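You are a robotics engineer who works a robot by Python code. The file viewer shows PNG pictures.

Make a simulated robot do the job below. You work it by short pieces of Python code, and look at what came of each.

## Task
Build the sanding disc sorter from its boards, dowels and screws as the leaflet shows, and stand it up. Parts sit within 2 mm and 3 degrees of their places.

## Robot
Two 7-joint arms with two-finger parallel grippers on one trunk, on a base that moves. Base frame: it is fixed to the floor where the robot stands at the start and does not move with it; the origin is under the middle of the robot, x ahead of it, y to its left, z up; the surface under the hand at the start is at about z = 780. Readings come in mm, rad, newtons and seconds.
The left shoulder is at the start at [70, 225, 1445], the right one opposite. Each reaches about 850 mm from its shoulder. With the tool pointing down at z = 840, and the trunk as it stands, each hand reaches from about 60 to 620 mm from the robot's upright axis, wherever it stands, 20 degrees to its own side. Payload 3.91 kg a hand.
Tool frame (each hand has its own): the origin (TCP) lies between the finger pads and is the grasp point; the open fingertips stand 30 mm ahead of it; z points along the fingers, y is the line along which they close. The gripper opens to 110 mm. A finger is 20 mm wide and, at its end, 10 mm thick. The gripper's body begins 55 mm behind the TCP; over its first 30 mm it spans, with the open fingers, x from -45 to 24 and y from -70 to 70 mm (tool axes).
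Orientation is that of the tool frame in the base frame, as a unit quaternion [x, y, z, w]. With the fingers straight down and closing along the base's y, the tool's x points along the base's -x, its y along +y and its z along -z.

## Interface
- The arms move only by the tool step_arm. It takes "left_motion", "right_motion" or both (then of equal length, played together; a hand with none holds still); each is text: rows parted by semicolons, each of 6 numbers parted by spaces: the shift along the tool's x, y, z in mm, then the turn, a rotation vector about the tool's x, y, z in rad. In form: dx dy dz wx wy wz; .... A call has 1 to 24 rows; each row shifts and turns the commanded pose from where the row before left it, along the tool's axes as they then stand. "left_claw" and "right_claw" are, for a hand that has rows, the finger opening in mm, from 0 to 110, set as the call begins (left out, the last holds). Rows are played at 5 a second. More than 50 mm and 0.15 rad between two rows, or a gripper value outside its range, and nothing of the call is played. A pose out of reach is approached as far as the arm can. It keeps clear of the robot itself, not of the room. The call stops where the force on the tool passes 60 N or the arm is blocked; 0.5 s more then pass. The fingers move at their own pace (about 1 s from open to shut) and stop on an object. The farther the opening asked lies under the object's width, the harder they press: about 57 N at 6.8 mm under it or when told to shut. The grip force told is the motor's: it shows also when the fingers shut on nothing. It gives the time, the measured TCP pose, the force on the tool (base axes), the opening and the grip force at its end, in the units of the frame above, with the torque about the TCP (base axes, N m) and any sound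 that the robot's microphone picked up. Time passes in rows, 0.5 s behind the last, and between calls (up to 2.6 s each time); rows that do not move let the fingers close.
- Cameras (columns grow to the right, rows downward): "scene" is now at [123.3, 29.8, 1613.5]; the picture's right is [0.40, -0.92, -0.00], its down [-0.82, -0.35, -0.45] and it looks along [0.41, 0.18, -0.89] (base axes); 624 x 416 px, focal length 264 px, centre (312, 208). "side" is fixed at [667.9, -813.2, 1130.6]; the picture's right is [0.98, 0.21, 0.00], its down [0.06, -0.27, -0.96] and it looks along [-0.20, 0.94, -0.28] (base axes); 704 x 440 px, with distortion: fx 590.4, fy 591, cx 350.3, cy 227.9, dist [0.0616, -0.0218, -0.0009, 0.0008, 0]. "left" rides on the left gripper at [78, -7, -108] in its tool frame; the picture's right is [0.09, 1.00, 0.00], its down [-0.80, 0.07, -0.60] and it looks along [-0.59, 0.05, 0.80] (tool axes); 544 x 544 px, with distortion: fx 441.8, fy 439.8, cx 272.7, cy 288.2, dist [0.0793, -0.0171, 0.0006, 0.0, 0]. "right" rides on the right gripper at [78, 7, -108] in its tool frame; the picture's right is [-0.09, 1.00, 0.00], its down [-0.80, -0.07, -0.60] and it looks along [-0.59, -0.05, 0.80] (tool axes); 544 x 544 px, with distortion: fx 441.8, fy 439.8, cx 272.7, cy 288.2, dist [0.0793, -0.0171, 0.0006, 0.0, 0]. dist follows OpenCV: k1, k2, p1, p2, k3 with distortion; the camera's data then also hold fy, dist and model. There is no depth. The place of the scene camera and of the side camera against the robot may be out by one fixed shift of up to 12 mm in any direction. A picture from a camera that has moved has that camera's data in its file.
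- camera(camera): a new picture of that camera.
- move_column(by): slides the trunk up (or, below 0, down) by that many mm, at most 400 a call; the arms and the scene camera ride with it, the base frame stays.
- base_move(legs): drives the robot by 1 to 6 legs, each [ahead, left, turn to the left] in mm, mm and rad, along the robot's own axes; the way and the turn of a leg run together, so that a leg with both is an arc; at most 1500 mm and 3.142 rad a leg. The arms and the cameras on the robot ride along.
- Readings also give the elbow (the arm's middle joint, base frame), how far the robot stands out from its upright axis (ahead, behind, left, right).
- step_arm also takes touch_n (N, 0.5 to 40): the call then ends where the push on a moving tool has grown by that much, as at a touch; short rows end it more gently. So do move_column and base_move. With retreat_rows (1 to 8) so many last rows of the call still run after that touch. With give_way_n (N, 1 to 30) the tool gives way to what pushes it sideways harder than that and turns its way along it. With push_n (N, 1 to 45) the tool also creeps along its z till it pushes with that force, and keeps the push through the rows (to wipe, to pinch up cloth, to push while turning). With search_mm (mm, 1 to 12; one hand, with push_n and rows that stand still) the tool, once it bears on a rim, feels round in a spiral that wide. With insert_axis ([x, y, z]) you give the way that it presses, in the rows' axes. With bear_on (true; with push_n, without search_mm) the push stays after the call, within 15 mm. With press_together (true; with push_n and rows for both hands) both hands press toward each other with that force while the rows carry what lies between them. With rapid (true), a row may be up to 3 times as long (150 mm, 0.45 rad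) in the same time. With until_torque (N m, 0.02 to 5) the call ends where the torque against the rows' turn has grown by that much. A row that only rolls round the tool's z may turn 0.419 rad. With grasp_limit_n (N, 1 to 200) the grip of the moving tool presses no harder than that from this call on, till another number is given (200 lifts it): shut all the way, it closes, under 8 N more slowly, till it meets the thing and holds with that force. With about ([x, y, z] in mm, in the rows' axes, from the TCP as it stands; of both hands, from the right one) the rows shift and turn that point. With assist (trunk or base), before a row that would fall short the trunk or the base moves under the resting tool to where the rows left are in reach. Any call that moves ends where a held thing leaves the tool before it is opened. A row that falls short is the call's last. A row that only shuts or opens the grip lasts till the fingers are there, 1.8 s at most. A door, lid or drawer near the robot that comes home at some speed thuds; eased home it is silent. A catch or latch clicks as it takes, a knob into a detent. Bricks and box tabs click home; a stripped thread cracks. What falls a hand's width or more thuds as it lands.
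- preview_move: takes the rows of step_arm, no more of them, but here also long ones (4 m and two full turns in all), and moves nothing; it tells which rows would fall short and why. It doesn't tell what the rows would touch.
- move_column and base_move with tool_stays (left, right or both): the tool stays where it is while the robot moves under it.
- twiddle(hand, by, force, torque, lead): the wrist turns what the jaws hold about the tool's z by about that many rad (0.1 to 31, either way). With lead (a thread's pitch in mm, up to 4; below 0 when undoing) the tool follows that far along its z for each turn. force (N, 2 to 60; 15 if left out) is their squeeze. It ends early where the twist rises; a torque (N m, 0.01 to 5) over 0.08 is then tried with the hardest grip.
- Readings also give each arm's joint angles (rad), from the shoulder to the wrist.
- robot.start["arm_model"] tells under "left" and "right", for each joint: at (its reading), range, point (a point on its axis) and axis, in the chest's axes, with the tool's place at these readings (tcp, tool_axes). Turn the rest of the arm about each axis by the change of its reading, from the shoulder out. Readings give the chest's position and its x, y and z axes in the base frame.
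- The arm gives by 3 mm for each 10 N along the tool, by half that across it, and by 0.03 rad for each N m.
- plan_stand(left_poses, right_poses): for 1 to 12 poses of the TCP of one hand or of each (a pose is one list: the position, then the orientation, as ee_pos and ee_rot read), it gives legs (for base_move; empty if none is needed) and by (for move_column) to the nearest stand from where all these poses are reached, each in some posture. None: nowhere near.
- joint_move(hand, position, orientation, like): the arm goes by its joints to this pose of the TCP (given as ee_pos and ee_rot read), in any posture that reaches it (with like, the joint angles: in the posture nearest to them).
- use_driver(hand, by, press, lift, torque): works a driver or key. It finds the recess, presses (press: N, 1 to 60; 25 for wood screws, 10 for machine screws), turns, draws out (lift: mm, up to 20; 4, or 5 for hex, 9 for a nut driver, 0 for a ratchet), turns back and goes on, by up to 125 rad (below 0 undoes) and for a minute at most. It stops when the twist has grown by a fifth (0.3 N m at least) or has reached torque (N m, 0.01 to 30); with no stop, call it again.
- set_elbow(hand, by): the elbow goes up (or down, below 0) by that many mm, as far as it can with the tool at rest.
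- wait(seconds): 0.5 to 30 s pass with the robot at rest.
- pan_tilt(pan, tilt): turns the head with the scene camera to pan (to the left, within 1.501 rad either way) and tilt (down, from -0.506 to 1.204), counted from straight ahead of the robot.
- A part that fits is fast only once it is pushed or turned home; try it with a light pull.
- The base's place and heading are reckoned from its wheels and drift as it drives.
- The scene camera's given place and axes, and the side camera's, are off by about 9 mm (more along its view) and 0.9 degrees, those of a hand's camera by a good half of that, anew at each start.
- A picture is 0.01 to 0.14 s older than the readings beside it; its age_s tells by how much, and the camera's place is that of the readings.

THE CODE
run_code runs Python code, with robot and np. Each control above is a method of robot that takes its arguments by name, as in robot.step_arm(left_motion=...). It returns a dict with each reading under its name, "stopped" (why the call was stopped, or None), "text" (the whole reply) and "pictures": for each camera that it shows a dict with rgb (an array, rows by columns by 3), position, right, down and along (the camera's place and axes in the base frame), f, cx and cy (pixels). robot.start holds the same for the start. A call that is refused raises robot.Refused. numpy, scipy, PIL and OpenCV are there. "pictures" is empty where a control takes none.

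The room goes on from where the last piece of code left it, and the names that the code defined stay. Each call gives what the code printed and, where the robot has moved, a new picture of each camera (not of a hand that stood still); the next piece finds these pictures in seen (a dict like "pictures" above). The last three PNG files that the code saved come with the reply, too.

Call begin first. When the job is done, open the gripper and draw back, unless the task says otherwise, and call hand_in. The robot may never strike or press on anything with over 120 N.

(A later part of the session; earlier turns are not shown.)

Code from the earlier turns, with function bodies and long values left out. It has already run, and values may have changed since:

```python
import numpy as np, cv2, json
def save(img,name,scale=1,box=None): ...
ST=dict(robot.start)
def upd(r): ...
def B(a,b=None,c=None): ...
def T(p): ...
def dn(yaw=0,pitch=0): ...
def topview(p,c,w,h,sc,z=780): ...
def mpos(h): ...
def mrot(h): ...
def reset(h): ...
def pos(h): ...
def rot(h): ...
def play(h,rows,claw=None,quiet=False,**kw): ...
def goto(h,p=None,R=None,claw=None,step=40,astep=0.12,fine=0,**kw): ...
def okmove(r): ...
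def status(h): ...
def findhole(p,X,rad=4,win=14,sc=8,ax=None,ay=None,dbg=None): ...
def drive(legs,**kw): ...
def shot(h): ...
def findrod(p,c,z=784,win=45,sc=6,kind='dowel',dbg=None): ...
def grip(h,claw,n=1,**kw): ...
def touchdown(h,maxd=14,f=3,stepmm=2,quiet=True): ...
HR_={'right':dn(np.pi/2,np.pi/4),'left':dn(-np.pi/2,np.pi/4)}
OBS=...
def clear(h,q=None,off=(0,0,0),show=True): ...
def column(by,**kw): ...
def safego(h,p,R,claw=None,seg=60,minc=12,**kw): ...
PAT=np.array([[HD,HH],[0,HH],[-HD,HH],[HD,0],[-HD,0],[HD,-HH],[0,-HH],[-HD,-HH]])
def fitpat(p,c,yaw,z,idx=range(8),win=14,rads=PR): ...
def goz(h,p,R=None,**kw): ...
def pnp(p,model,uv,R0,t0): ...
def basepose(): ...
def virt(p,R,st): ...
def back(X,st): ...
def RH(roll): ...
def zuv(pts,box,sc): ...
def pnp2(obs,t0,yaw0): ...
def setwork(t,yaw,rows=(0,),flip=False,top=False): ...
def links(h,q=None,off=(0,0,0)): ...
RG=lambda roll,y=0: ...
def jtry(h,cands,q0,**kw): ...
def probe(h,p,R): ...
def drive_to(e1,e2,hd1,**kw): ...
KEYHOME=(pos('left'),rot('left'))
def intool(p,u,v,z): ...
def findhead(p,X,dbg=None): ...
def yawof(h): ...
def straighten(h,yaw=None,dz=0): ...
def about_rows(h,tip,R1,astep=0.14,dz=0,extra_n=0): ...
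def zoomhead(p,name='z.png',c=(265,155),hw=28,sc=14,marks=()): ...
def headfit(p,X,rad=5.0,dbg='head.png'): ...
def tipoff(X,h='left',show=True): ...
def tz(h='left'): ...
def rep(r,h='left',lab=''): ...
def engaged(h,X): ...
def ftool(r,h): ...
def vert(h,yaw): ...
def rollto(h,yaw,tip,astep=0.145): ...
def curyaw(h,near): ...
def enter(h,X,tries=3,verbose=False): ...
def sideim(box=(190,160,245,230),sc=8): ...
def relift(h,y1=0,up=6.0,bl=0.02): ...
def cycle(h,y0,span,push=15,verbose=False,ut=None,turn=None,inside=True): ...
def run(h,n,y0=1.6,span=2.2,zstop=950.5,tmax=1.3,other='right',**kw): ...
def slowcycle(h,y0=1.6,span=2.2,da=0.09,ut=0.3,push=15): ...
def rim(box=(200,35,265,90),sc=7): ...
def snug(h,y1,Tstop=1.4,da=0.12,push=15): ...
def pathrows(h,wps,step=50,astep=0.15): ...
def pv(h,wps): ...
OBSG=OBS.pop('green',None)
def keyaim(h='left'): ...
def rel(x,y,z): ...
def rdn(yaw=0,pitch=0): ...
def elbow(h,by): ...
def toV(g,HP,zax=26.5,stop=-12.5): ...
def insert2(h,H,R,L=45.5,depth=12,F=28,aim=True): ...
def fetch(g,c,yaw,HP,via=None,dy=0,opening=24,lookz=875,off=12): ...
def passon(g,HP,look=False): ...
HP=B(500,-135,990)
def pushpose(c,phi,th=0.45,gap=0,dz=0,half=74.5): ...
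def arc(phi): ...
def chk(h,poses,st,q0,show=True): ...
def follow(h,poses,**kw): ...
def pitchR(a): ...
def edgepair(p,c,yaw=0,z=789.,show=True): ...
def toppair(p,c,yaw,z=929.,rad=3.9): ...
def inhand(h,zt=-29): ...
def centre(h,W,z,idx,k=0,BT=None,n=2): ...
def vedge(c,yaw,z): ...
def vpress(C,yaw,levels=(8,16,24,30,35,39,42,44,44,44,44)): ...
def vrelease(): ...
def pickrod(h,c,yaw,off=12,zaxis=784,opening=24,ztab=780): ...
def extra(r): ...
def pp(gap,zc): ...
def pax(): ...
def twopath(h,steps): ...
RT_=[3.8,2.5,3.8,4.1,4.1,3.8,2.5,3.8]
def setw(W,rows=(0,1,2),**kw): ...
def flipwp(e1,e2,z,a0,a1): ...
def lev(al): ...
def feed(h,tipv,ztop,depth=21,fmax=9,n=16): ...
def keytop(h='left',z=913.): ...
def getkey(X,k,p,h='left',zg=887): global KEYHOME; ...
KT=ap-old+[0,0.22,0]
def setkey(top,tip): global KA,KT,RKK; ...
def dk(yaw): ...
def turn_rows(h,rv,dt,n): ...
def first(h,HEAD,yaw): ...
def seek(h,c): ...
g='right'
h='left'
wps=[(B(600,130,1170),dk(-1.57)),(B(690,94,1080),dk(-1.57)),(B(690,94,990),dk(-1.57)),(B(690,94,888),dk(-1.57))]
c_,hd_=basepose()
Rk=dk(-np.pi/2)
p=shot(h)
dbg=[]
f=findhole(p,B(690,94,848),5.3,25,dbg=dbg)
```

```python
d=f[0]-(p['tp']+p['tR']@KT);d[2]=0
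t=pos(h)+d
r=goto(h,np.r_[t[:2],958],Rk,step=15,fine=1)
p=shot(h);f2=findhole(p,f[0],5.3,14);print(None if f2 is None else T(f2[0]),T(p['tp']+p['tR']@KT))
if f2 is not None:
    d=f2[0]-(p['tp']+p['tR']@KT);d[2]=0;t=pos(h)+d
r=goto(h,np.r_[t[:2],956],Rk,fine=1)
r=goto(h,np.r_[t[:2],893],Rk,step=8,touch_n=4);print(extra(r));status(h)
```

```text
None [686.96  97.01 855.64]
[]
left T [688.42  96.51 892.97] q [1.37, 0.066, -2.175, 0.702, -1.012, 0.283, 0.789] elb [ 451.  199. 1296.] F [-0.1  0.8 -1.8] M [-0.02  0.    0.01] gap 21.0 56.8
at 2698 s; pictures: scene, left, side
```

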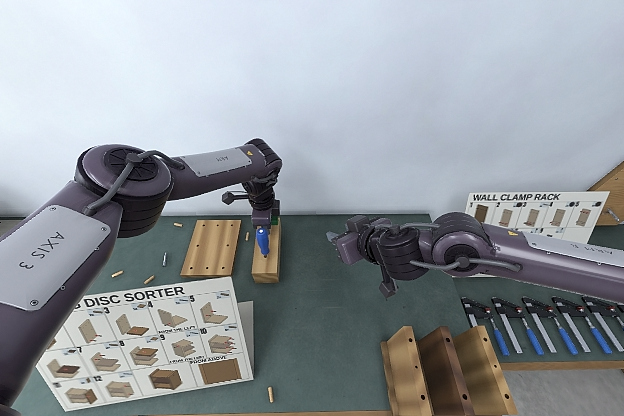

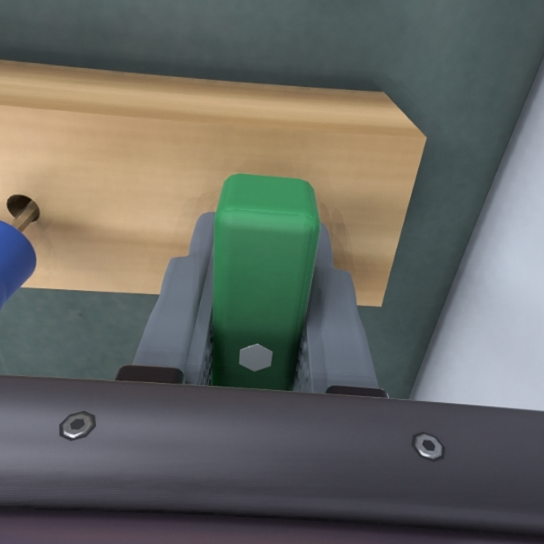

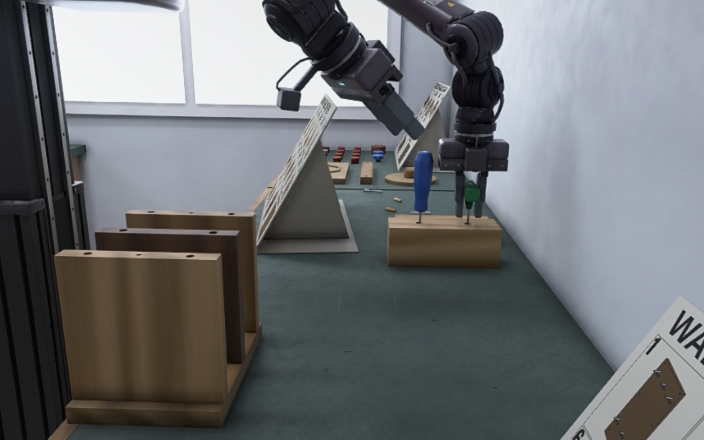

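```python
r=touchdown(h,9,2.5,1.0);print(extra(r),T(mpos(h)),tz(h),T(r['left_contact_force']))
r=play(h,[[0,0,-0.4,0,0,0]])
KEYHOME2=(mpos(h),mrot(h))
r=play(h,[[0]*6]*5,claw=38);reset(h)
r=goto(h,pos(h)+[0,0,60],None,step=12,touch_n=5);print(extra(r))
r=goto(h,B(688,100,1020),dn(-np.pi/2));status(h)
OBS['green']=OBSG
X,k,p=keytop()
```

```text
["stopped in row 7 (left hand): the force on the tool changed by as much as was asked; the commanded pose now lies on the row's line, as far along as the tool got"] [688.75  96.79 887.9 ] 785.8421154517748 [ 0.07 -0.82 -1.4 ]
[]
left T [ 687.66  100.04 1020.3 ] q [1.628, 0.264, -2.021, 1.065, -1.204, 0.25, 0.833] elb [ 453.  258. 1376.] F [-0.3 -0.2 -0.5] M [-0.01  0.03 -0.01] gap 38.0 0.2
hex top [686.44 100.14 913.  ] area 56.5 slope -0.005 est-pic [0.32 0.32 0.01]
at 2705 s; pictures: scene, left, side, key.png
```

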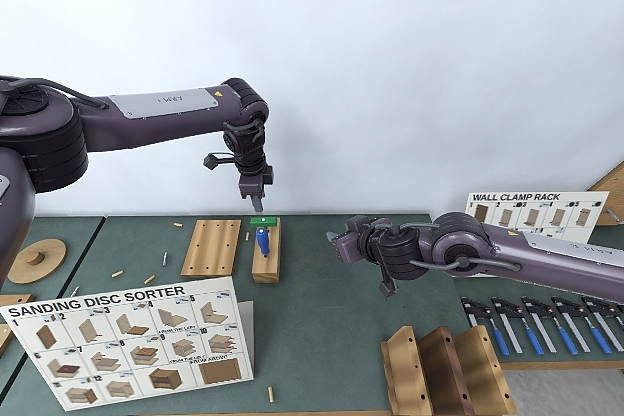

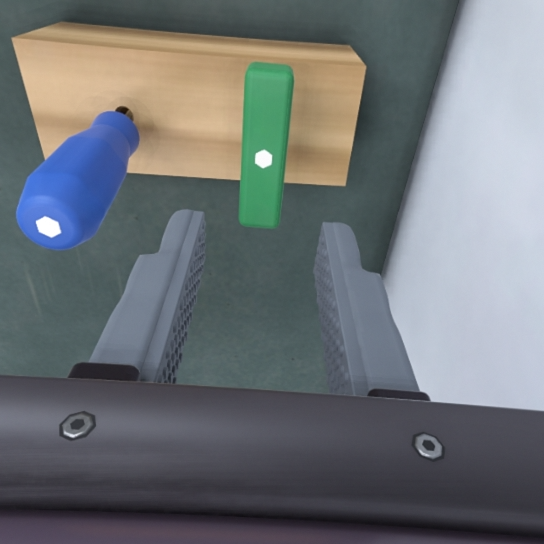

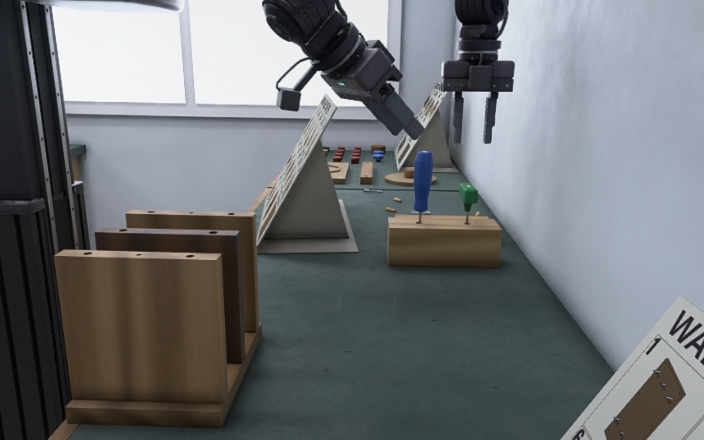

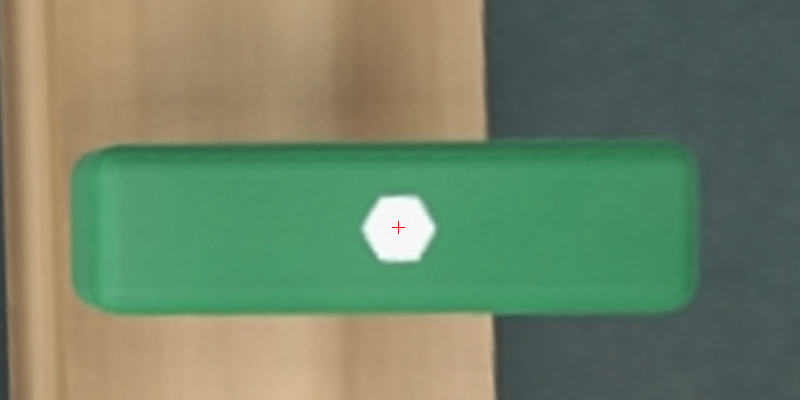

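```python
assert safego(h,B(700,190,1020),dn(-np.pi/2),claw=90)
p=shot(h);tv=topview(p,(690,220),260,220,3.5,784);save(tv,'tv.png')
dbg=[];d=findrod(p,(722,180),dbg=dbg);print(d)
```

```text
{'c': array([710.75, 173.67]), 'ang': np.float64(0.006997762318015965), 'L': np.float64(30.346586055168427), 'W': np.float64(8.42165084249977)}
at 2707 s; pictures: scene, left, side, tv.png
```

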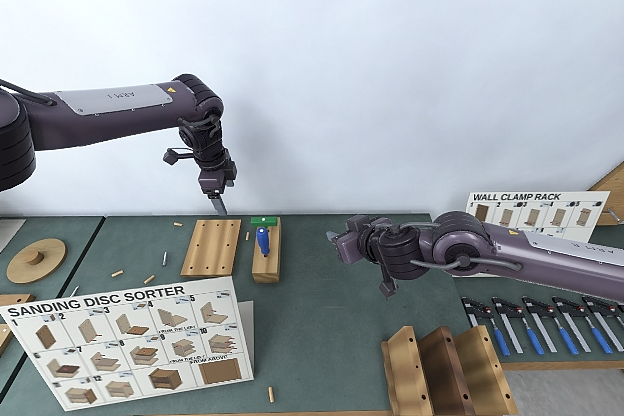

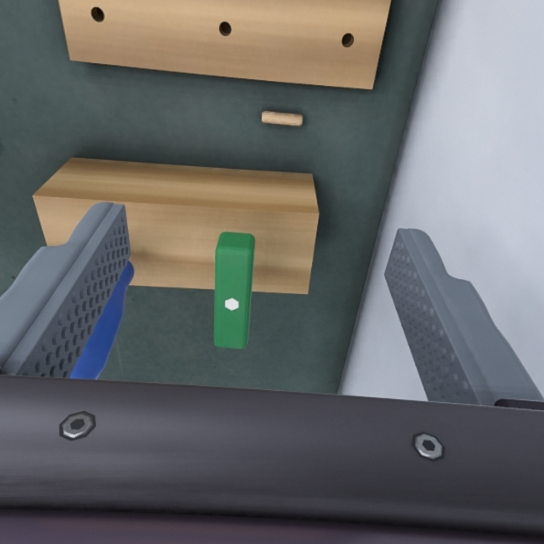

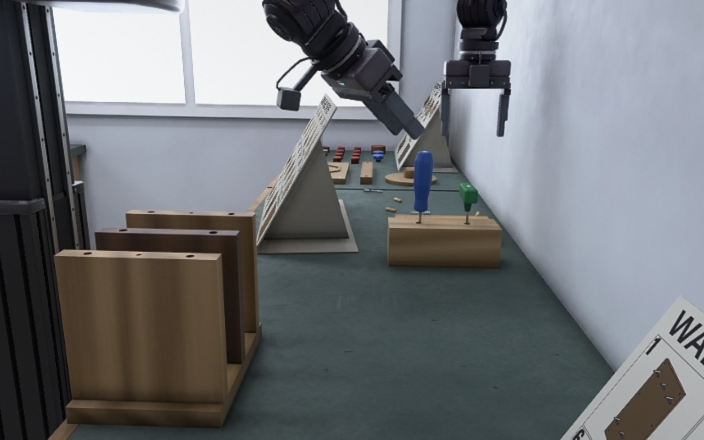

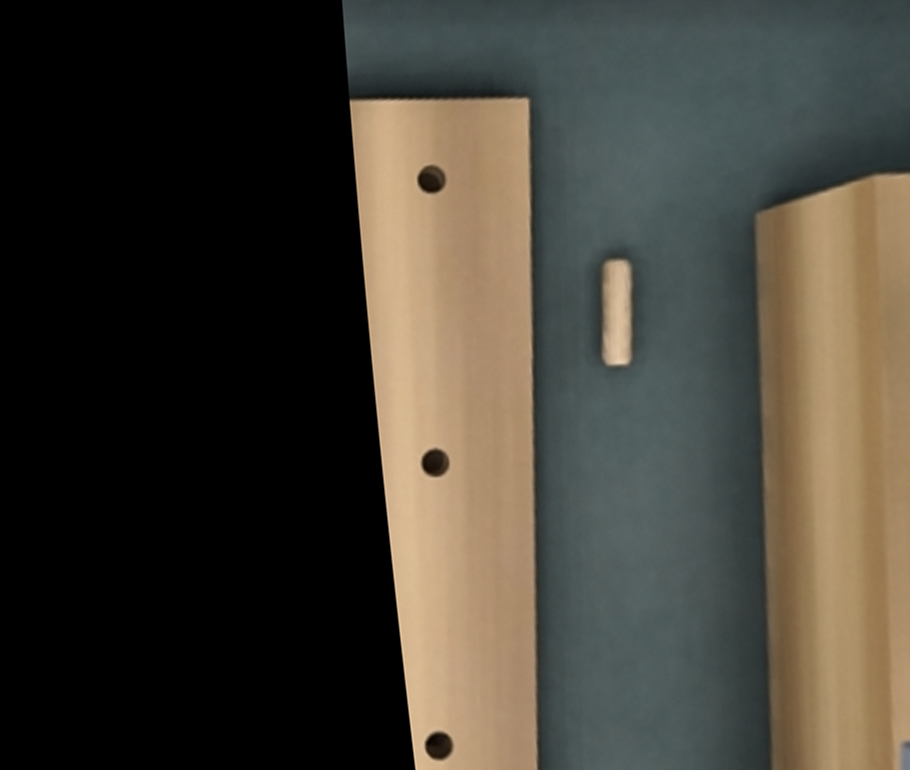

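```python
print(HP,T(HP),{k:(T(v[:,0]).round(2),T(v[:,2]).round(2)) for k,v in HR_.items()})
tg,Rg,tr,Rr=toV('left',HP);print(T(tg),T(tr))
holes=[(316+a,-321+b) for b in(77.1,-77.1) for a in(47.45,-47.45)]
for st in [(-20,-100,0,0),(30,-125,0,0)]:
  for yw in (0.0,0.8):
    print(st,yw)
    o=chk('right',[(tr,Rr),(B(400,-280,1060),dn(yw,0.4))]+[(B(a,b,z),dn(yw)) for a,b in holes for z in(1030,)],st,ST['right_joint angles'])
```

```text
[515.38 -51.04 990.  ] [ 500. -135.  990.] {'right': (array([-0.  , -0.71, -0.71]), array([ 0.  ,  0.71, -0.71])), 'left': (array([-0.  ,  0.71, -0.71]), array([ 0.  , -0.71, -0.71]))}
[ 500.   -116.26 1008.74] [ 500.  -189.8 1044.8]
(-20, -100, 0, 0) 0.0
   [ 500. -190. 1045.] [ 1.34  0.82 -1.66  1.57 -0.77  0.42  0.81] 0 0.0 (120, 'finger', 'work')
   [ 400. -280. 1060.] [ 1.47  0.95 -1.69  2.24 -1.32 -0.55  2.81] 0 0.0 (83, 'finger', 'work')
   [ 363. -244. 1030.] [ 1.43  0.74 -1.67  2.04 -1.44 -0.18  2.86] 0 0.0 (53, 'finger', 'work')
   [ 269. -244. 1030.] [ 1.3   0.87 -1.62  2.34 -1.47 -0.29  3.  ] 6 0.06 (50, 'finger', 'work')
   [ 363. -398. 1030.] [ 1.36  1.23 -1.59  2.06 -1.41 -0.16  2.39] 0 0.0 (53, 'finger', 'work')
   [ 269. -398. 1030.] [ 1.31  1.46 -1.63  2.38 -1.37 -0.25  2.47] 0 0.0 (53, 'finger', 'work')
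(-20, -100, 0, 0) 0.8
   [ 500. -190. 1045.] [ 1.34  0.82 -1.66  1.57 -0.77  0.42  0.81] 0 0.0 (120, 'finger', 'work')
   [ 400. -280. 1060.] [ 1.42  1.18 -1.64  2.21 -1.03 -0.25  1.7 ] 0 0.0 (82, 'finger', 'work')
   [ 363. -244. 1030.] [ 1.48  0.74 -1.72  2.04 -1.41 -0.16  2.07] 0 0.0 (51, 'finger', 'work')
   [ 269. -244. 1030.] [ 1.44  0.79 -1.76  2.36 -1.44 -0.26  2.34] 0 0.0 (51, 'finger', 'work')
   [ 363. -398. 1030.] [ 1.5   1.22 -1.76  2.06 -1.36 -0.14  1.6 ] 0 0.0 (51, 'finger', 'work')
   [ 269. -398. 1030.] [ 1.47  1.46 -1.79  2.38 -1.35 -0.24  1.67] 0 0.0 (51, 'finger', 'work')
(30, -125, 0, 0) 0.0
   [ 500. -190. 1045.] [ 1.27  0.89 -1.61  1.77 -0.75  0.29  0.88] 0 0.0 (120, 'finger', 'work')
   [ 400. -280. 1060.] [ 1.34  0.9  -1.59  2.37 -1.47 -0.64  3.  ] 3 0.02 (82, 'finger', 'work')
   [ 363. -244. 1030.] [ 1.37  0.71 -1.64  2.17 -1.47 -0.23  3.  ] 4 0.03 (51, 'finger', 'work')
   [ 269. -244. 1030.] [ 1.1   0.89 -1.51  2.45 -1.47 -0.39  3.  ] 17 0.15 (44, 'finger', 'work')
   [ 363. -398. 1030.] [ 1.18  1.27 -1.43  2.25 -1.46 -0.24  2.53] 0 0.0 (53, 'finger', 'work')
   [ 269. -398. 1030.] [ 0.47  1.43 -0.83  2.51 -1.47 -0.34  2.58] 5 0.02 (50, 'finger', 'work')
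(30, -125, 0, 0) 0.8
   [ 500. -190. 1045.] [ 1.27  0.89 -1.61  1.77 -0.75  0.29  0.88] 0 0.0 (120, 'finger', 'work')
   [ 400. -280. 1060.] [ 1.35  1.18 -1.61  2.37 -1.06 -0.36  1.83] 0 0.0 (82, 'finger', 'work')
   [ 363. -244. 1030.] [ 1.42  0.68 -1.69  2.18 -1.46 -0.22  2.27] 0 0.0 (51, 'finger', 'work')
   [ 269. -244. 1030.] [ 1.42  0.63 -1.8   2.46 -1.47 -0.32  2.6 ] 0 0.0 (51, 'finger', 'work')
   [ 363. -398. 1030.] [ 1.49  1.26 -1.78  2.26 -1.36 -0.2   1.75] 0 0.0 (51, 'finger', 'work')
   [ 269. -398. 1030.] [ 0.49  1.43 -0.85  2.51 -1.47 -0.34  1.78] 5 0.02 (48, 'finger', 'work')
at 2707 s; pictures: none, as the robot has not moved
```

```python
def endpick(h,c,R,opening=44,xo=5,ztab=780,go=True):
    """grip a lying dowel by its ends; R has tool y along the dowel and leans about it"""
    low=max((R@[sx*10,0,30])[2]*-1 for sx in(-1,1))
    t=B(c[0],c[1],ztab+4)-R@[xo,0,26];t[2]=ztab+low
    r=goto(h,t-R[:,2]*45,R,claw=opening,fine=1)
    if not okmove(r): return False
    if not go: return t
    r=goto(h,t+[0,0,4],R,step=8,touch_n=4)
    if r['stopped']: print('early touch',T(mpos(h)),T(t));return False
    r=goto(h,t+[0,0,4],R)
    r=touchdown(h,8,3.0,1.2);print('touch',r['stopped'] is not None,T(mpos(h)),T(t),T(r[h+'_contact_force']))
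    r=play(h,[np.r_[rot(h).T@[0,0,0.6],0,0,0]])
    r=grip(h,24,3);print('gap',r[h+'_finger_gap'],r[h+'_finger_force'],T(r[h+'_contact_force']))
    r=play(h,[[0,0,-10,0,0,0],[0,0,-25,0,0,0],[0,0,-30,0,0,0]]);print('gap',r[h+'_finger_gap'])
    return 26<r[h+'_finger_gap']<32
Re=dn(-np.pi/2+d['ang'],0.35)
c0=d['c']+T(pos(h)-p['tp'])[:2]
print(pv(h,[(B(710,215,900),Re),(B(710,178,812),Re)]))
r=column(-40)
assert safego(h,B(710,230,940),Re,claw=44)
t=endpick(h,c0,Re,go=False);print(T(t));status(h);clear(h)
p=shot(h);dbg=[];d2=findrod(p,c0,dbg=dbg);print(d2,T(pos(h)-p['tp']))
```

```text
left hand would fall short: row 2 (row 2: joint 3 at its end (1 is at the shoulder); short by 17.0 mm and 0.0 rad; the last pose is in reach with the trunk moved by -150.0 mm; with assist the robot looks for a place from which the rows are in reach)
[711.26 177.83 811.61]
left T [711.33 193.07 854.04] q [1.295, 0.319, -2.072, 0.552, -0.838, 0.648, 0.489] elb [ 439.  269. 1242.] F [-0.2  0.2  0. ] M [-0.   -0.01  0.  ] gap 43.9 0.1
left clear [(23, 'body', 'wall'), (39, 'body', 'green'), (39, 'finger', 'block')]
{'c': array([710.79, 173.28]), 'ang': np.float64(-0.0027694923518879477), 'L': np.float64(30.1757826056201), 'W': np.float64(10.148625999803306)} [-0.26  0.49  0.03]
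at 2712 s; pictures: scene, right, left, side
```

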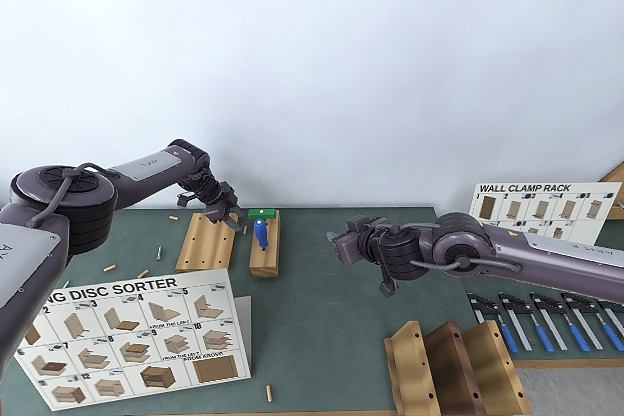

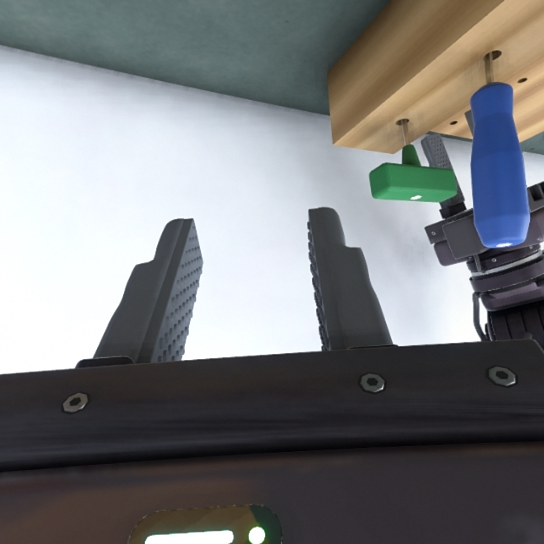

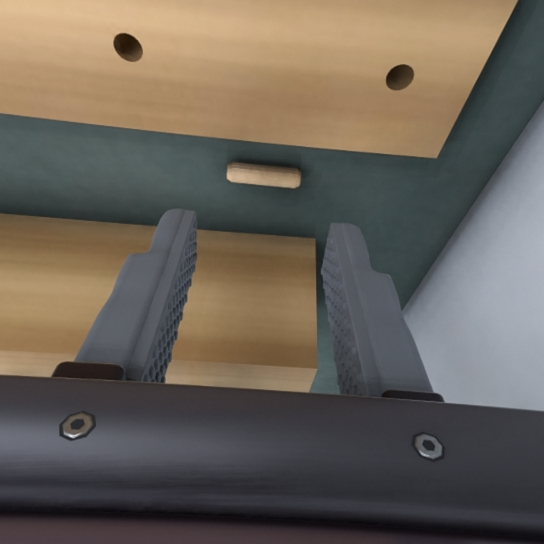

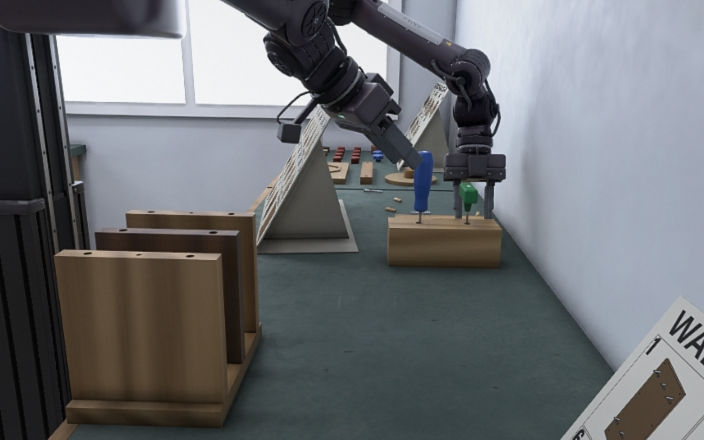

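```python
r=column(-60,tool_stays='both');status(h);status('right');clear(h);clear('right')
ok=endpick(h,d2['c']+[0,0.3],dn(-np.pi/2,0.35));print(ok);status(h)
```

```text
left T [712.28 191.81 853.6 ] q [1.447, 0.457, -2.033, 0.82, -0.918, 0.567, 0.536] elb [ 434.  312. 1225.] F [ 0.3 -0.6  0.5] M [0.03 0.   0.03] gap 43.9 0.1
right T [ 553.75 -110.66 1012.  ] q [1.169, 1.004, -1.417, 2.29, -0.787, -0.737, 1.92] elb [ 326. -499. 1202.] F [-0.5 -0.   0.4] M [ 0.01 -0.02  0.01] gap 39.8 0.0
left clear [(23, 'body', 'wall'), (39, 'body', 'green'), (39, 'finger', 'block')]
right clear [(88, 'cam', 'work'), (142, 'neck', 'work'), (156, 'wrist', 'work')]
touch True [711.38 177.87 812.  ] [710.79 177.8  811.61] [-0.16  0.23  1.  ]
gap 29.0 33.3 [-0.51  0.59 -0.6 ]
gap 29.0
True
left T [711.26 199.75 873.49] q [1.482, 0.485, -2.014, 0.85, -0.97, 0.559, 0.51] elb [ 429.  318. 1238.] F [ 0.3 -0.1 -0.4] M [ 0.02  0.01 -0.01] gap 29.0 34.1
at 2722 s; pictures: scene, left, side
```

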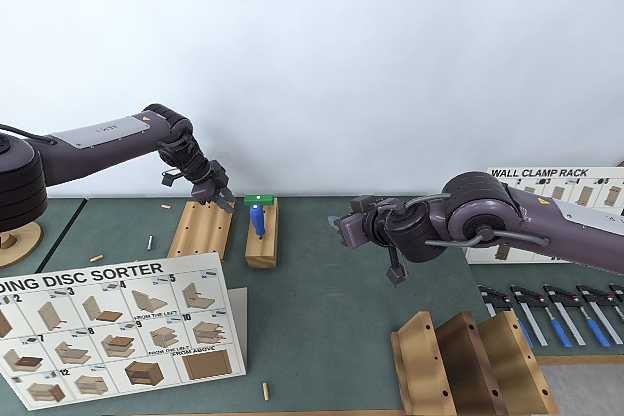

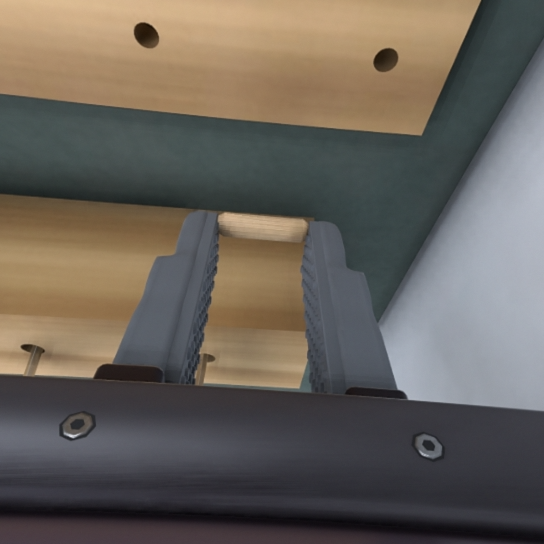

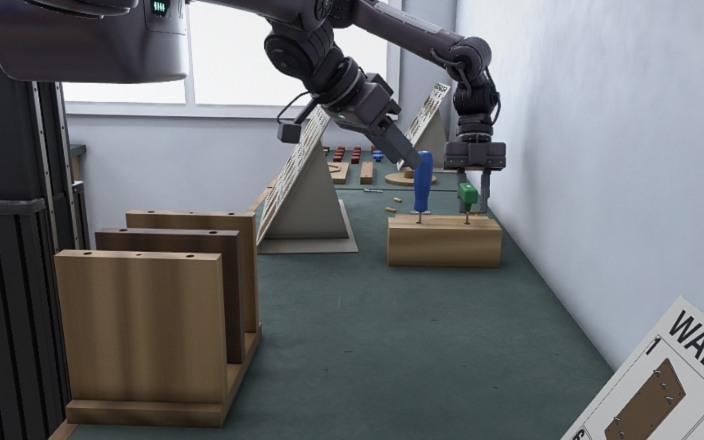

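```python
r=column(180);print(ST['trunk travel left (down, up)']);status(h);status(g)
assert safego(g,B(560,-220,1150),dn(1.0,0.6));status(g)
assert safego(h,B(660,60,1100),dn(-np.pi/2,0.35));status(h)
st=(-55,-110,0,0)
print('right');o=chk('right',[(tr,Rr),(B(400,-280,1060),dn(0.8,0.4))]+[(B(a,b,z),dn(0.8)) for a,b in holes for z in(1030,)],st,ST['right_joint angles'])
print('left');o=chk('left',[(B(460,-40,960),dn(-np.pi/2,0.35)),(B(460,-40,812),dn(-np.pi/2,0.35)),(B(448,-40,810),dn(0)),(B(460,-60,960),dn(-0.8)),(tg,Rg),(B(283,52,960),dn(0.2)),(B(271,50,810),dn(0.2))],st,ST['left_joint angles'])
```

```text
['right hand out of reach, approached as far as the arm can: row 1']
[-940.0, 0.0]
left T [ 711.46  200.87 1049.3 ] q [1.482, 0.492, -2.011, 0.86, -0.97, 0.553, 0.51] elb [ 433.  321. 1412.] F [ 0.6 -0.2  0.9] M [-0.01  0.01  0.  ] gap 29.0 33.9
right T [ 554.11 -109.09 1185.5 ] q [1.162, 1.004, -1.412, 2.29, -0.789, -0.738, 1.92] elb [ 325. -497. 1378.] F [1.  0.2 0.6] M [ 0.01 -0.02 -0.01] gap 39.8 0.0
right T [ 559.52 -220.42 1150.27] q [1.183, 1.267, -1.391, 2.065, -0.871, -0.035, 1.274] elb [ 263. -534. 1408.] F [-0.8 -0.4  0.2] M [ 0.01 -0.02  0.  ] gap 39.8 0.1
left T [ 659.66   59.93 1100.12] q [1.545, 0.494, -1.855, 1.304, -1.012, 0.288, 0.862] elb [ 437.  321. 1437.] F [ 0.5 -0.3  0.7] M [ 0.01 -0.02  0.01] gap 29.0 34.2
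right
   [ 500. -190. 1045.] [ 1.21  0.62 -1.66  1.22 -0.73  0.48  0.66] 0 0.0 (120, 'finger', 'work')
   [ 400. -280. 1060.] [ 1.21  1.03 -1.64  1.96 -0.86 -0.32  1.53] 0 0.0 (82, 'finger', 'work')
   [ 363. -244. 1030.] [ 1.28  0.63 -1.71  1.76 -1.3  -0.29  1.87] 0 0.0 (51, 'finger', 'work')
   [ 269. -244. 1030.] [ 1.23  0.72 -1.76  2.07 -1.32 -0.43  2.09] 0 0.0 (51, 'finger', 'work')
   [ 363. -398. 1030.] [ 1.31  1.05 -1.75  1.8  -1.2  -0.22  1.5 ] 0 0.0 (51, 'finger', 'work')
   [ 269. -398. 1030.] [ 1.25  1.26 -1.8   2.12 -1.15 -0.36  1.57] 0 0.0 (51, 'finger', 'work')
left
   [460. -40. 960.] [ 1.28  0.43 -1.93  1.24 -0.77  0.14  0.83] 0 0.0 (29, 'cam', 'leaf')
   [460. -40. 812.] [ 0.97  0.06 -2.13  0.49 -0.52  0.41  0.74] 0 0.0 (47, 'wrist', 'leaf')
   [448. -40. 810.] [ 0.85 -0.18 -1.34  0.07 -0.84 -0.34  1.61] 0 0.0 (87, 'body', 'block')
   [460. -60. 960.] [ 1.04  0.19 -1.41  0.96 -1.29 -0.45  1.44] 0 0.0 (122, 'cam', 'leaf')
   [ 500. -116. 1009.] [ 1.02  0.37 -1.38  1.   -0.88  0.29  0.48] 0 0.0 (88, 'cam', 'leaf')
   [283.  52. 960.] [ 0.77  0.8  -1.4   1.85 -1.28 -0.63  2.67] 0 0.0 (107, 'finger', 'leaf')
   [271.  50. 810.] [ 0.65  0.62 -1.61  1.4  -0.78 -0.59  2.31] 0 0.0 (55, 'finger', 'leaf')
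at 2732 s; pictures: scene, right, left, side
```

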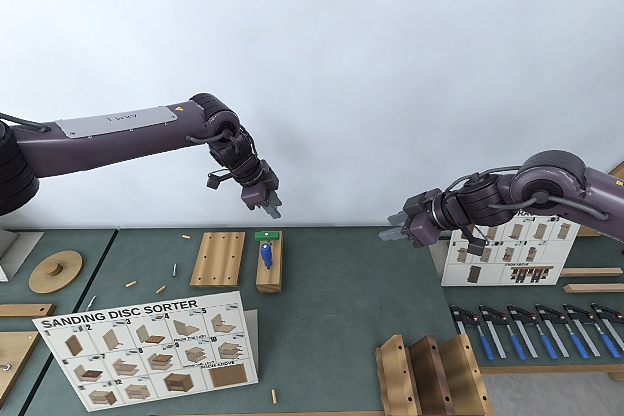

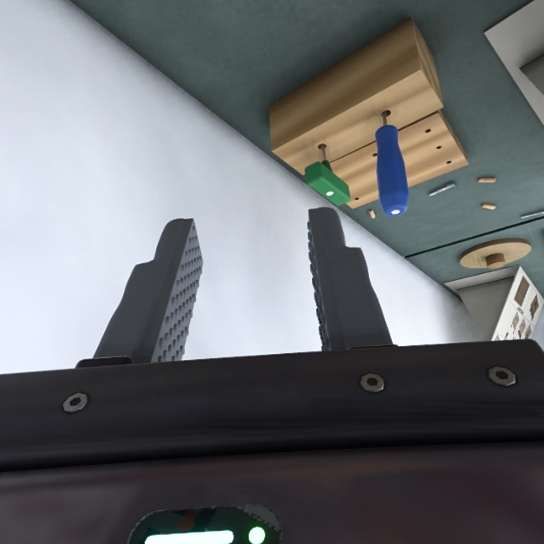

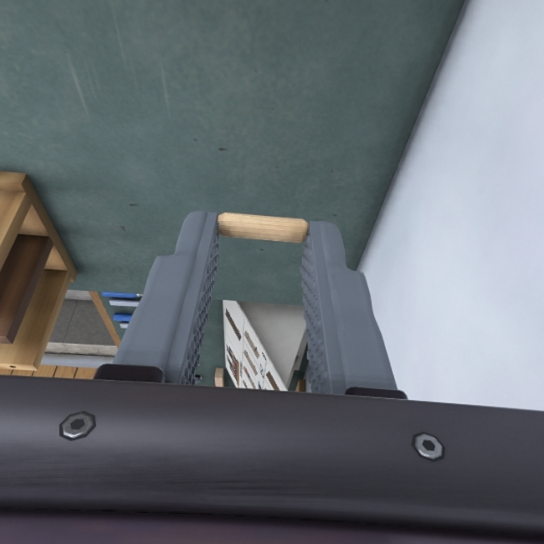

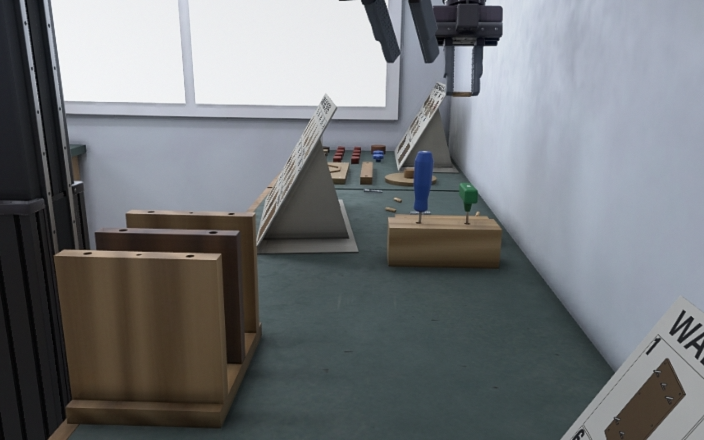

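```python
r=drive_to(-45,-110,0);status(h);status(g);clear(h);clear(g)
def endlay(h,c,R,ztab=780,xo=5,opening=44):
    low=max((R@[sx*10,0,30])[2]*-1 for sx in(-1,1))
    t=B(c[0],c[1],ztab+4)-R@[xo,0,26];t[2]=ztab+low
    assert safego(h,t+[0,0,60],R)
    r=goz(h,t+[0,0,5],R,step=15)
    r=touchdown(h,9,2.5,1.0);print('touch',r['stopped'] is not None,T(mpos(h)),T(t))
    r=play(h,[np.r_[rot(h).T@[0,0,0.3],0,0,0]]+[[0]*6]*2,claw=33)
    r=play(h,[[0]*6]*2,claw=opening)
    r=play(h,[[0,0,-10,0,0,0],[0,0,-25,0,0,0],[0,0,-30,0,0,0]])
Re=dn(-np.pi/2,0.35)
assert safego(h,B(420,-80,1050),Re)
endlay(h,(410,-90),Re);status(h)
```

```text
base [ -43.07 -112.55] hd 0.001 []
left T [ 524.91  -23.84 1101.5 ] q [1.545, 0.496, -1.854, 1.306, -1.009, 0.281, 0.862] elb [ 301.  239. 1435.] F [0.3 0.2 0. ] M [-0.02  0.02  0.03] gap 29.0 34.3
right T [ 425.02 -302.92 1151.5 ] q [1.192, 1.262, -1.408, 2.058, -0.862, -0.037, 1.274] elb [ 129. -620. 1410.] F [-0.2 -0.1 -0.5] M [-0.03  0.01 -0.01] gap 39.8 0.0
left clear [(130, 'cam', 'leaf'), (152, 'neck', 'leaf'), (153, 'body', 'leaf')]
right clear [(177, 'finger', 'work'), (185, 'finger', 'work'), (230, 'cam', 'work')]
touch True [411.75 -86.1  812.6 ] [410.   -85.78 811.61]
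left T [411.05 -63.19 876.05] q [1.089, 0.386, -1.963, 1.22, -0.621, 0.003, 0.81] elb [ 277.  210. 1306.] F [-0.2 -0.6  0.3] M [ 0.01 -0.03 -0.02] gap 43.9 0.0
at 2748 s; pictures: scene, right, left, side
```

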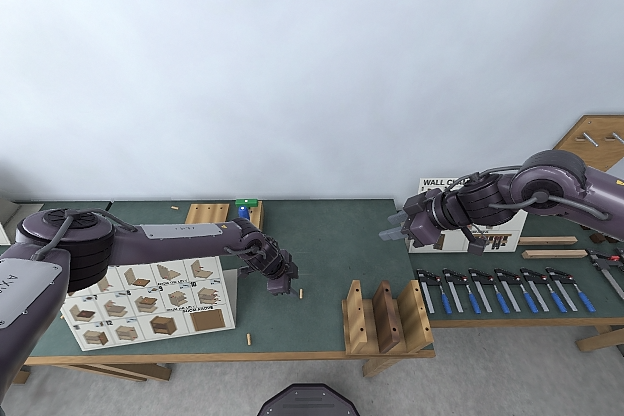

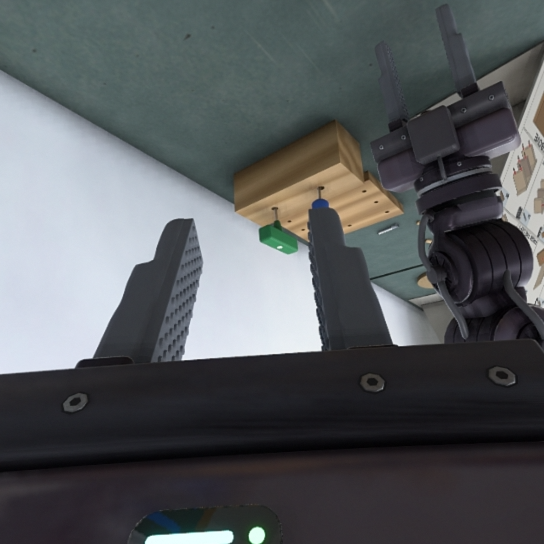

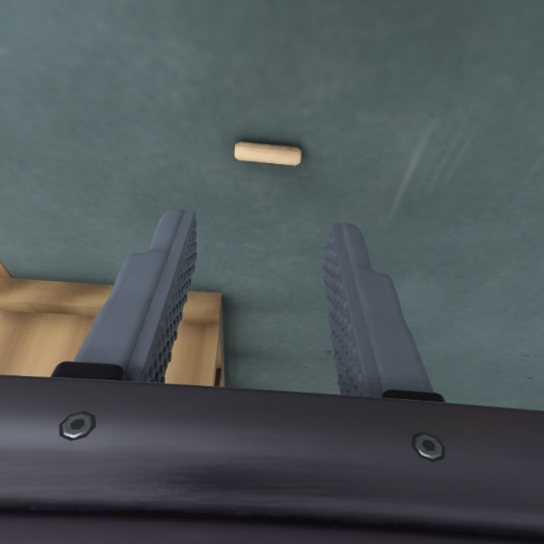

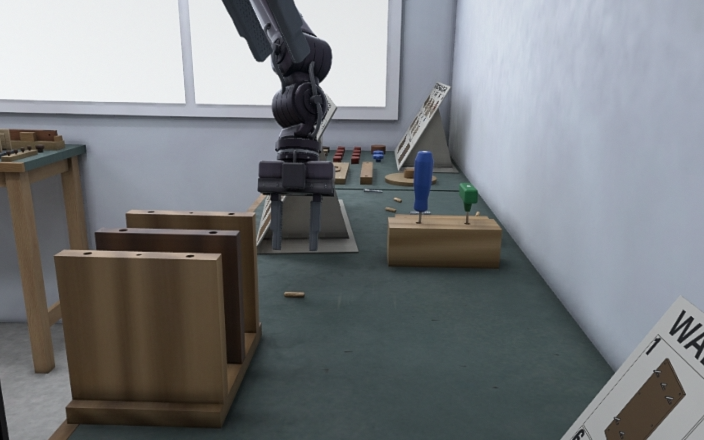

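```python
print(RT_)
RI=dn(0.8)
assert safego(g,B(360,-280,1060),RI,claw=80);status(g)
p=shot(g);save(topview(p,(316,-321),260,220,3,947.4),'tv.png')
```

```text
[3.8, 2.5, 3.8, 4.1, 4.1, 3.8, 2.5, 3.8]
right T [ 359.92 -279.49 1060.5 ] q [1.302, 0.784, -1.662, 1.915, -1.368, -0.281, 1.878] elb [ 245. -537. 1387.] F [ 1.1  0.8 -0.1] M [-0.02  0.   -0.03] gap 80.1 0.1
at 2751 s; pictures: scene, right, side, tv.png
```

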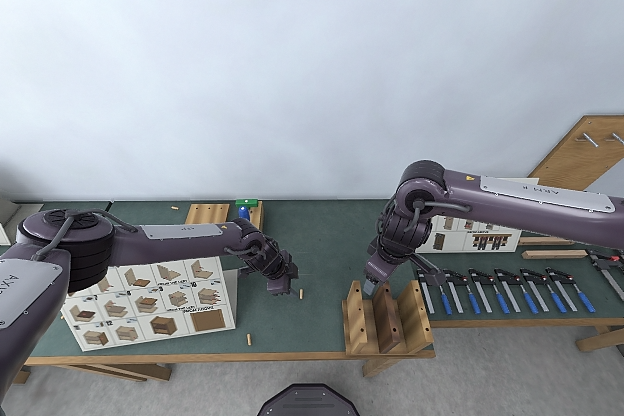

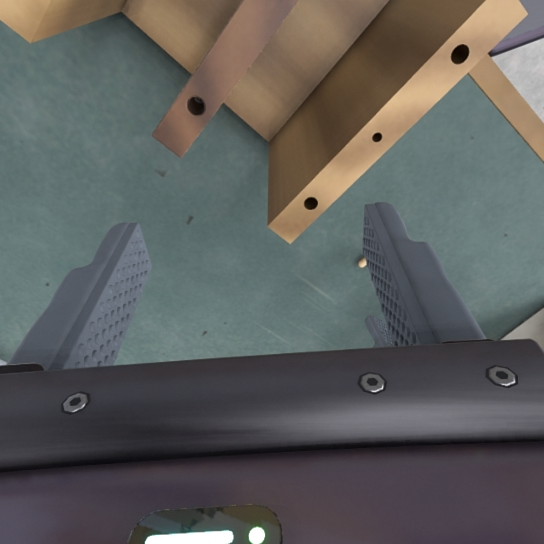

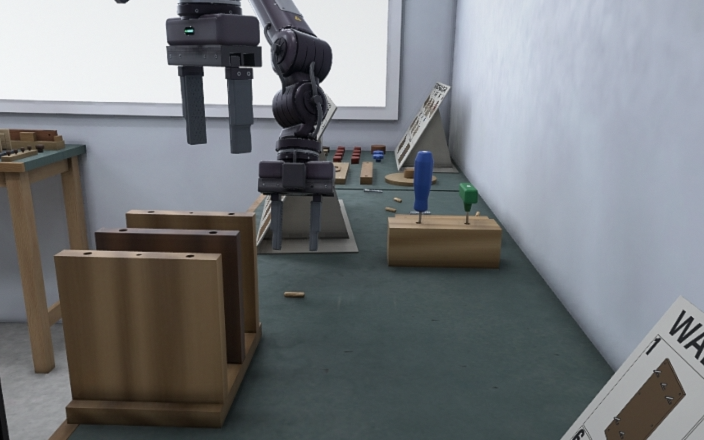

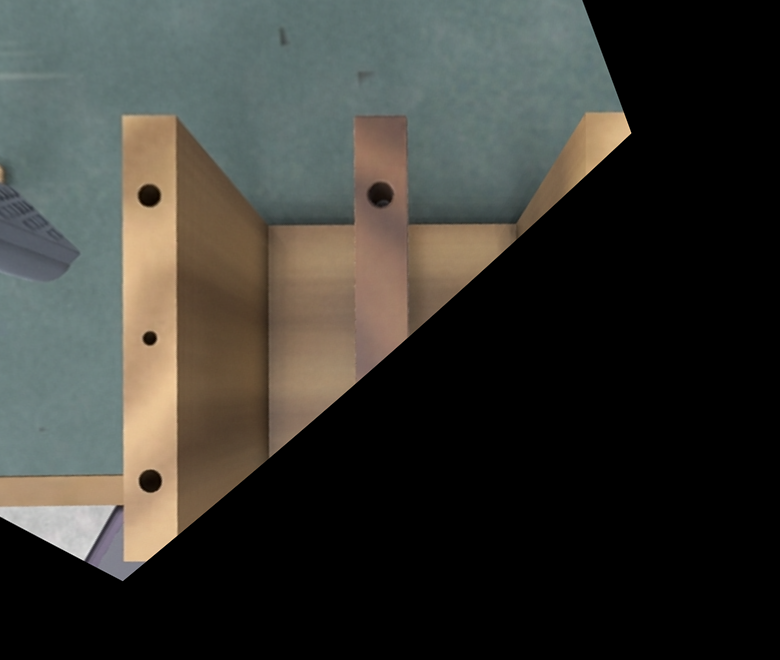

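```python
print(PAT)
W=fitpat(p,(313,-318),0,947.4,rads=RT_);print(W)
setwork(np.array([W[0][0],W[0][1]+77.1,780]),W[1],rows=(0,1,2))
assert safego(g,B(440,-270,1080),dn(1.2,0.5),claw=24)
fetch('left',(411,-90),0.0,HP,via=B(400,-90,940))
status('left')
```

```text
[[ 47.45  77.1 ]
 [  0.    77.1 ]
 [-47.45  77.1 ]
 [ 47.45   0.  ]
 [-47.45   0.  ]
 [ 47.45 -77.1 ]
 [  0.   -77.1 ]
 [-47.45 -77.1 ]]
pattern n=4 [ 313.57 -318.07] yaw 0.0045 res 0.14 scale 1.0014
(array([ 313.57, -318.07]), np.float64(0.004481863526171478))
{'c': array([412.36, -88.24]), 'ang': np.float64(0.005405217626679004), 'L': np.float64(31.513953686657462), 'W': np.float64(8.523298326359358)}
left clear [(63, 'finger', 'table'), (63, 'finger', 'table'), (69, 'body', 'work')]
touch True [399.29 -88.49 810.6 ] [-1.    0.07 -0.7 ]
gap 6.2 57.0 [-0.62 -0.1  -0.1 ]
gap 6.2
left T [399.35 -88.   877.82] q [0.881, 0.166, -1.534, 1.021, -1.098, -0.52, 2.292] elb [ 260.  142. 1257.] F [-0.6  0.2  0.5] M [0.04 0.01 0.  ] gap 6.2 56.6
at 2767 s; pictures: scene, right, left, side, rod.png
```

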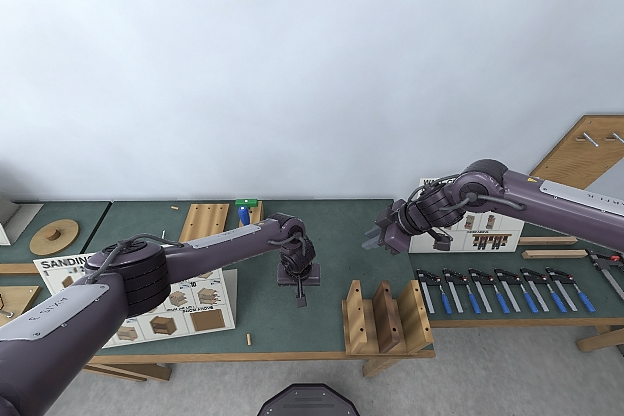

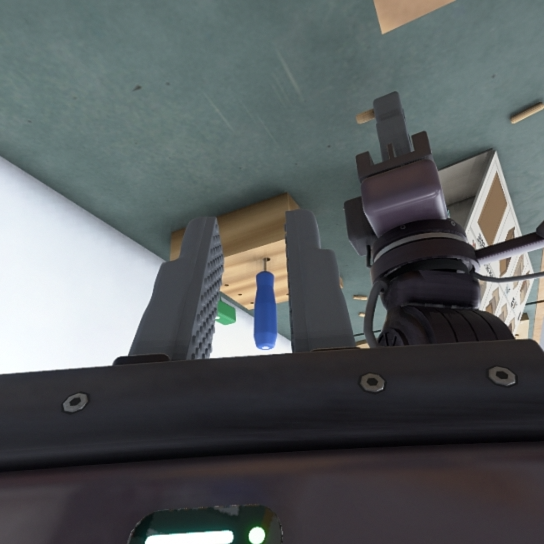

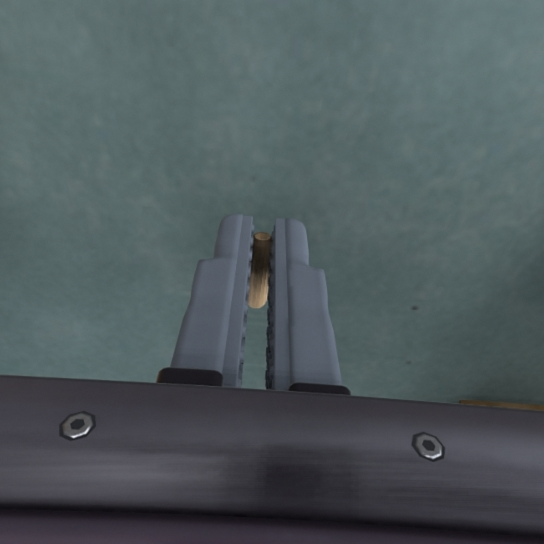

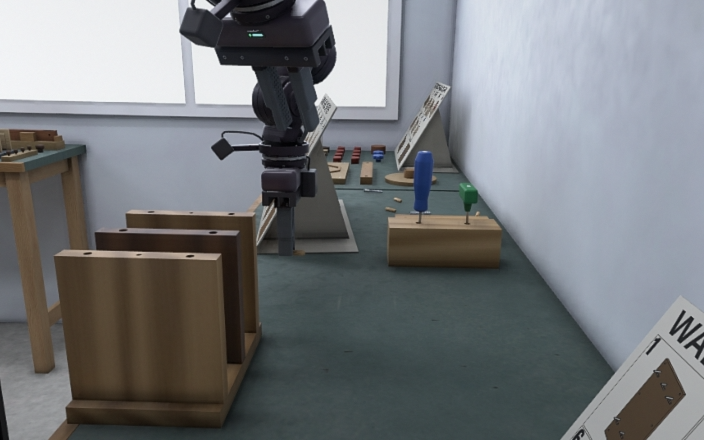

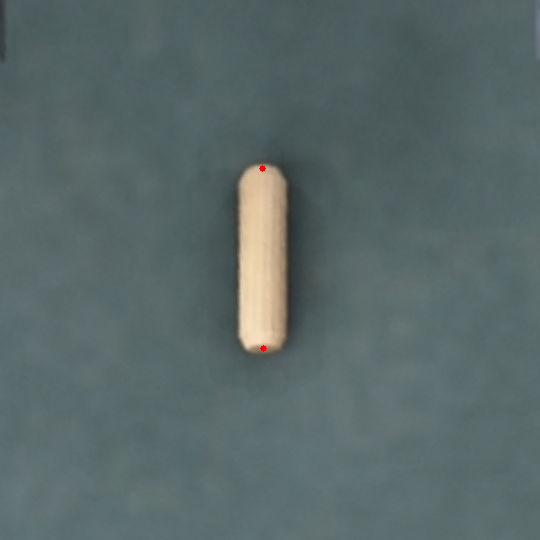

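```python
passon('left',HP,look=True);status('left');status('right')
```

```text
left T [ 499.99 -116.14 1008.28] q [1.133, 0.449, -1.665, 1.161, -0.646, 0.367, 0.714] elb [ 279.  220. 1325.] F [0.5 0.1 0. ] M [-0.02  0.   -0.01] gap 6.2 56.7
right T [ 500.09 -189.77 1045.  ] q [1.194, 0.665, -1.637, 1.302, -0.735, 0.435, 0.663] elb [ 256. -507. 1352.] F [ 0.1 -0.7  0.3] M [ 0.03 -0.01  0.  ] gap 23.8 0.1
at 2779 s; pictures: scene, right, left, side, ho.png
```

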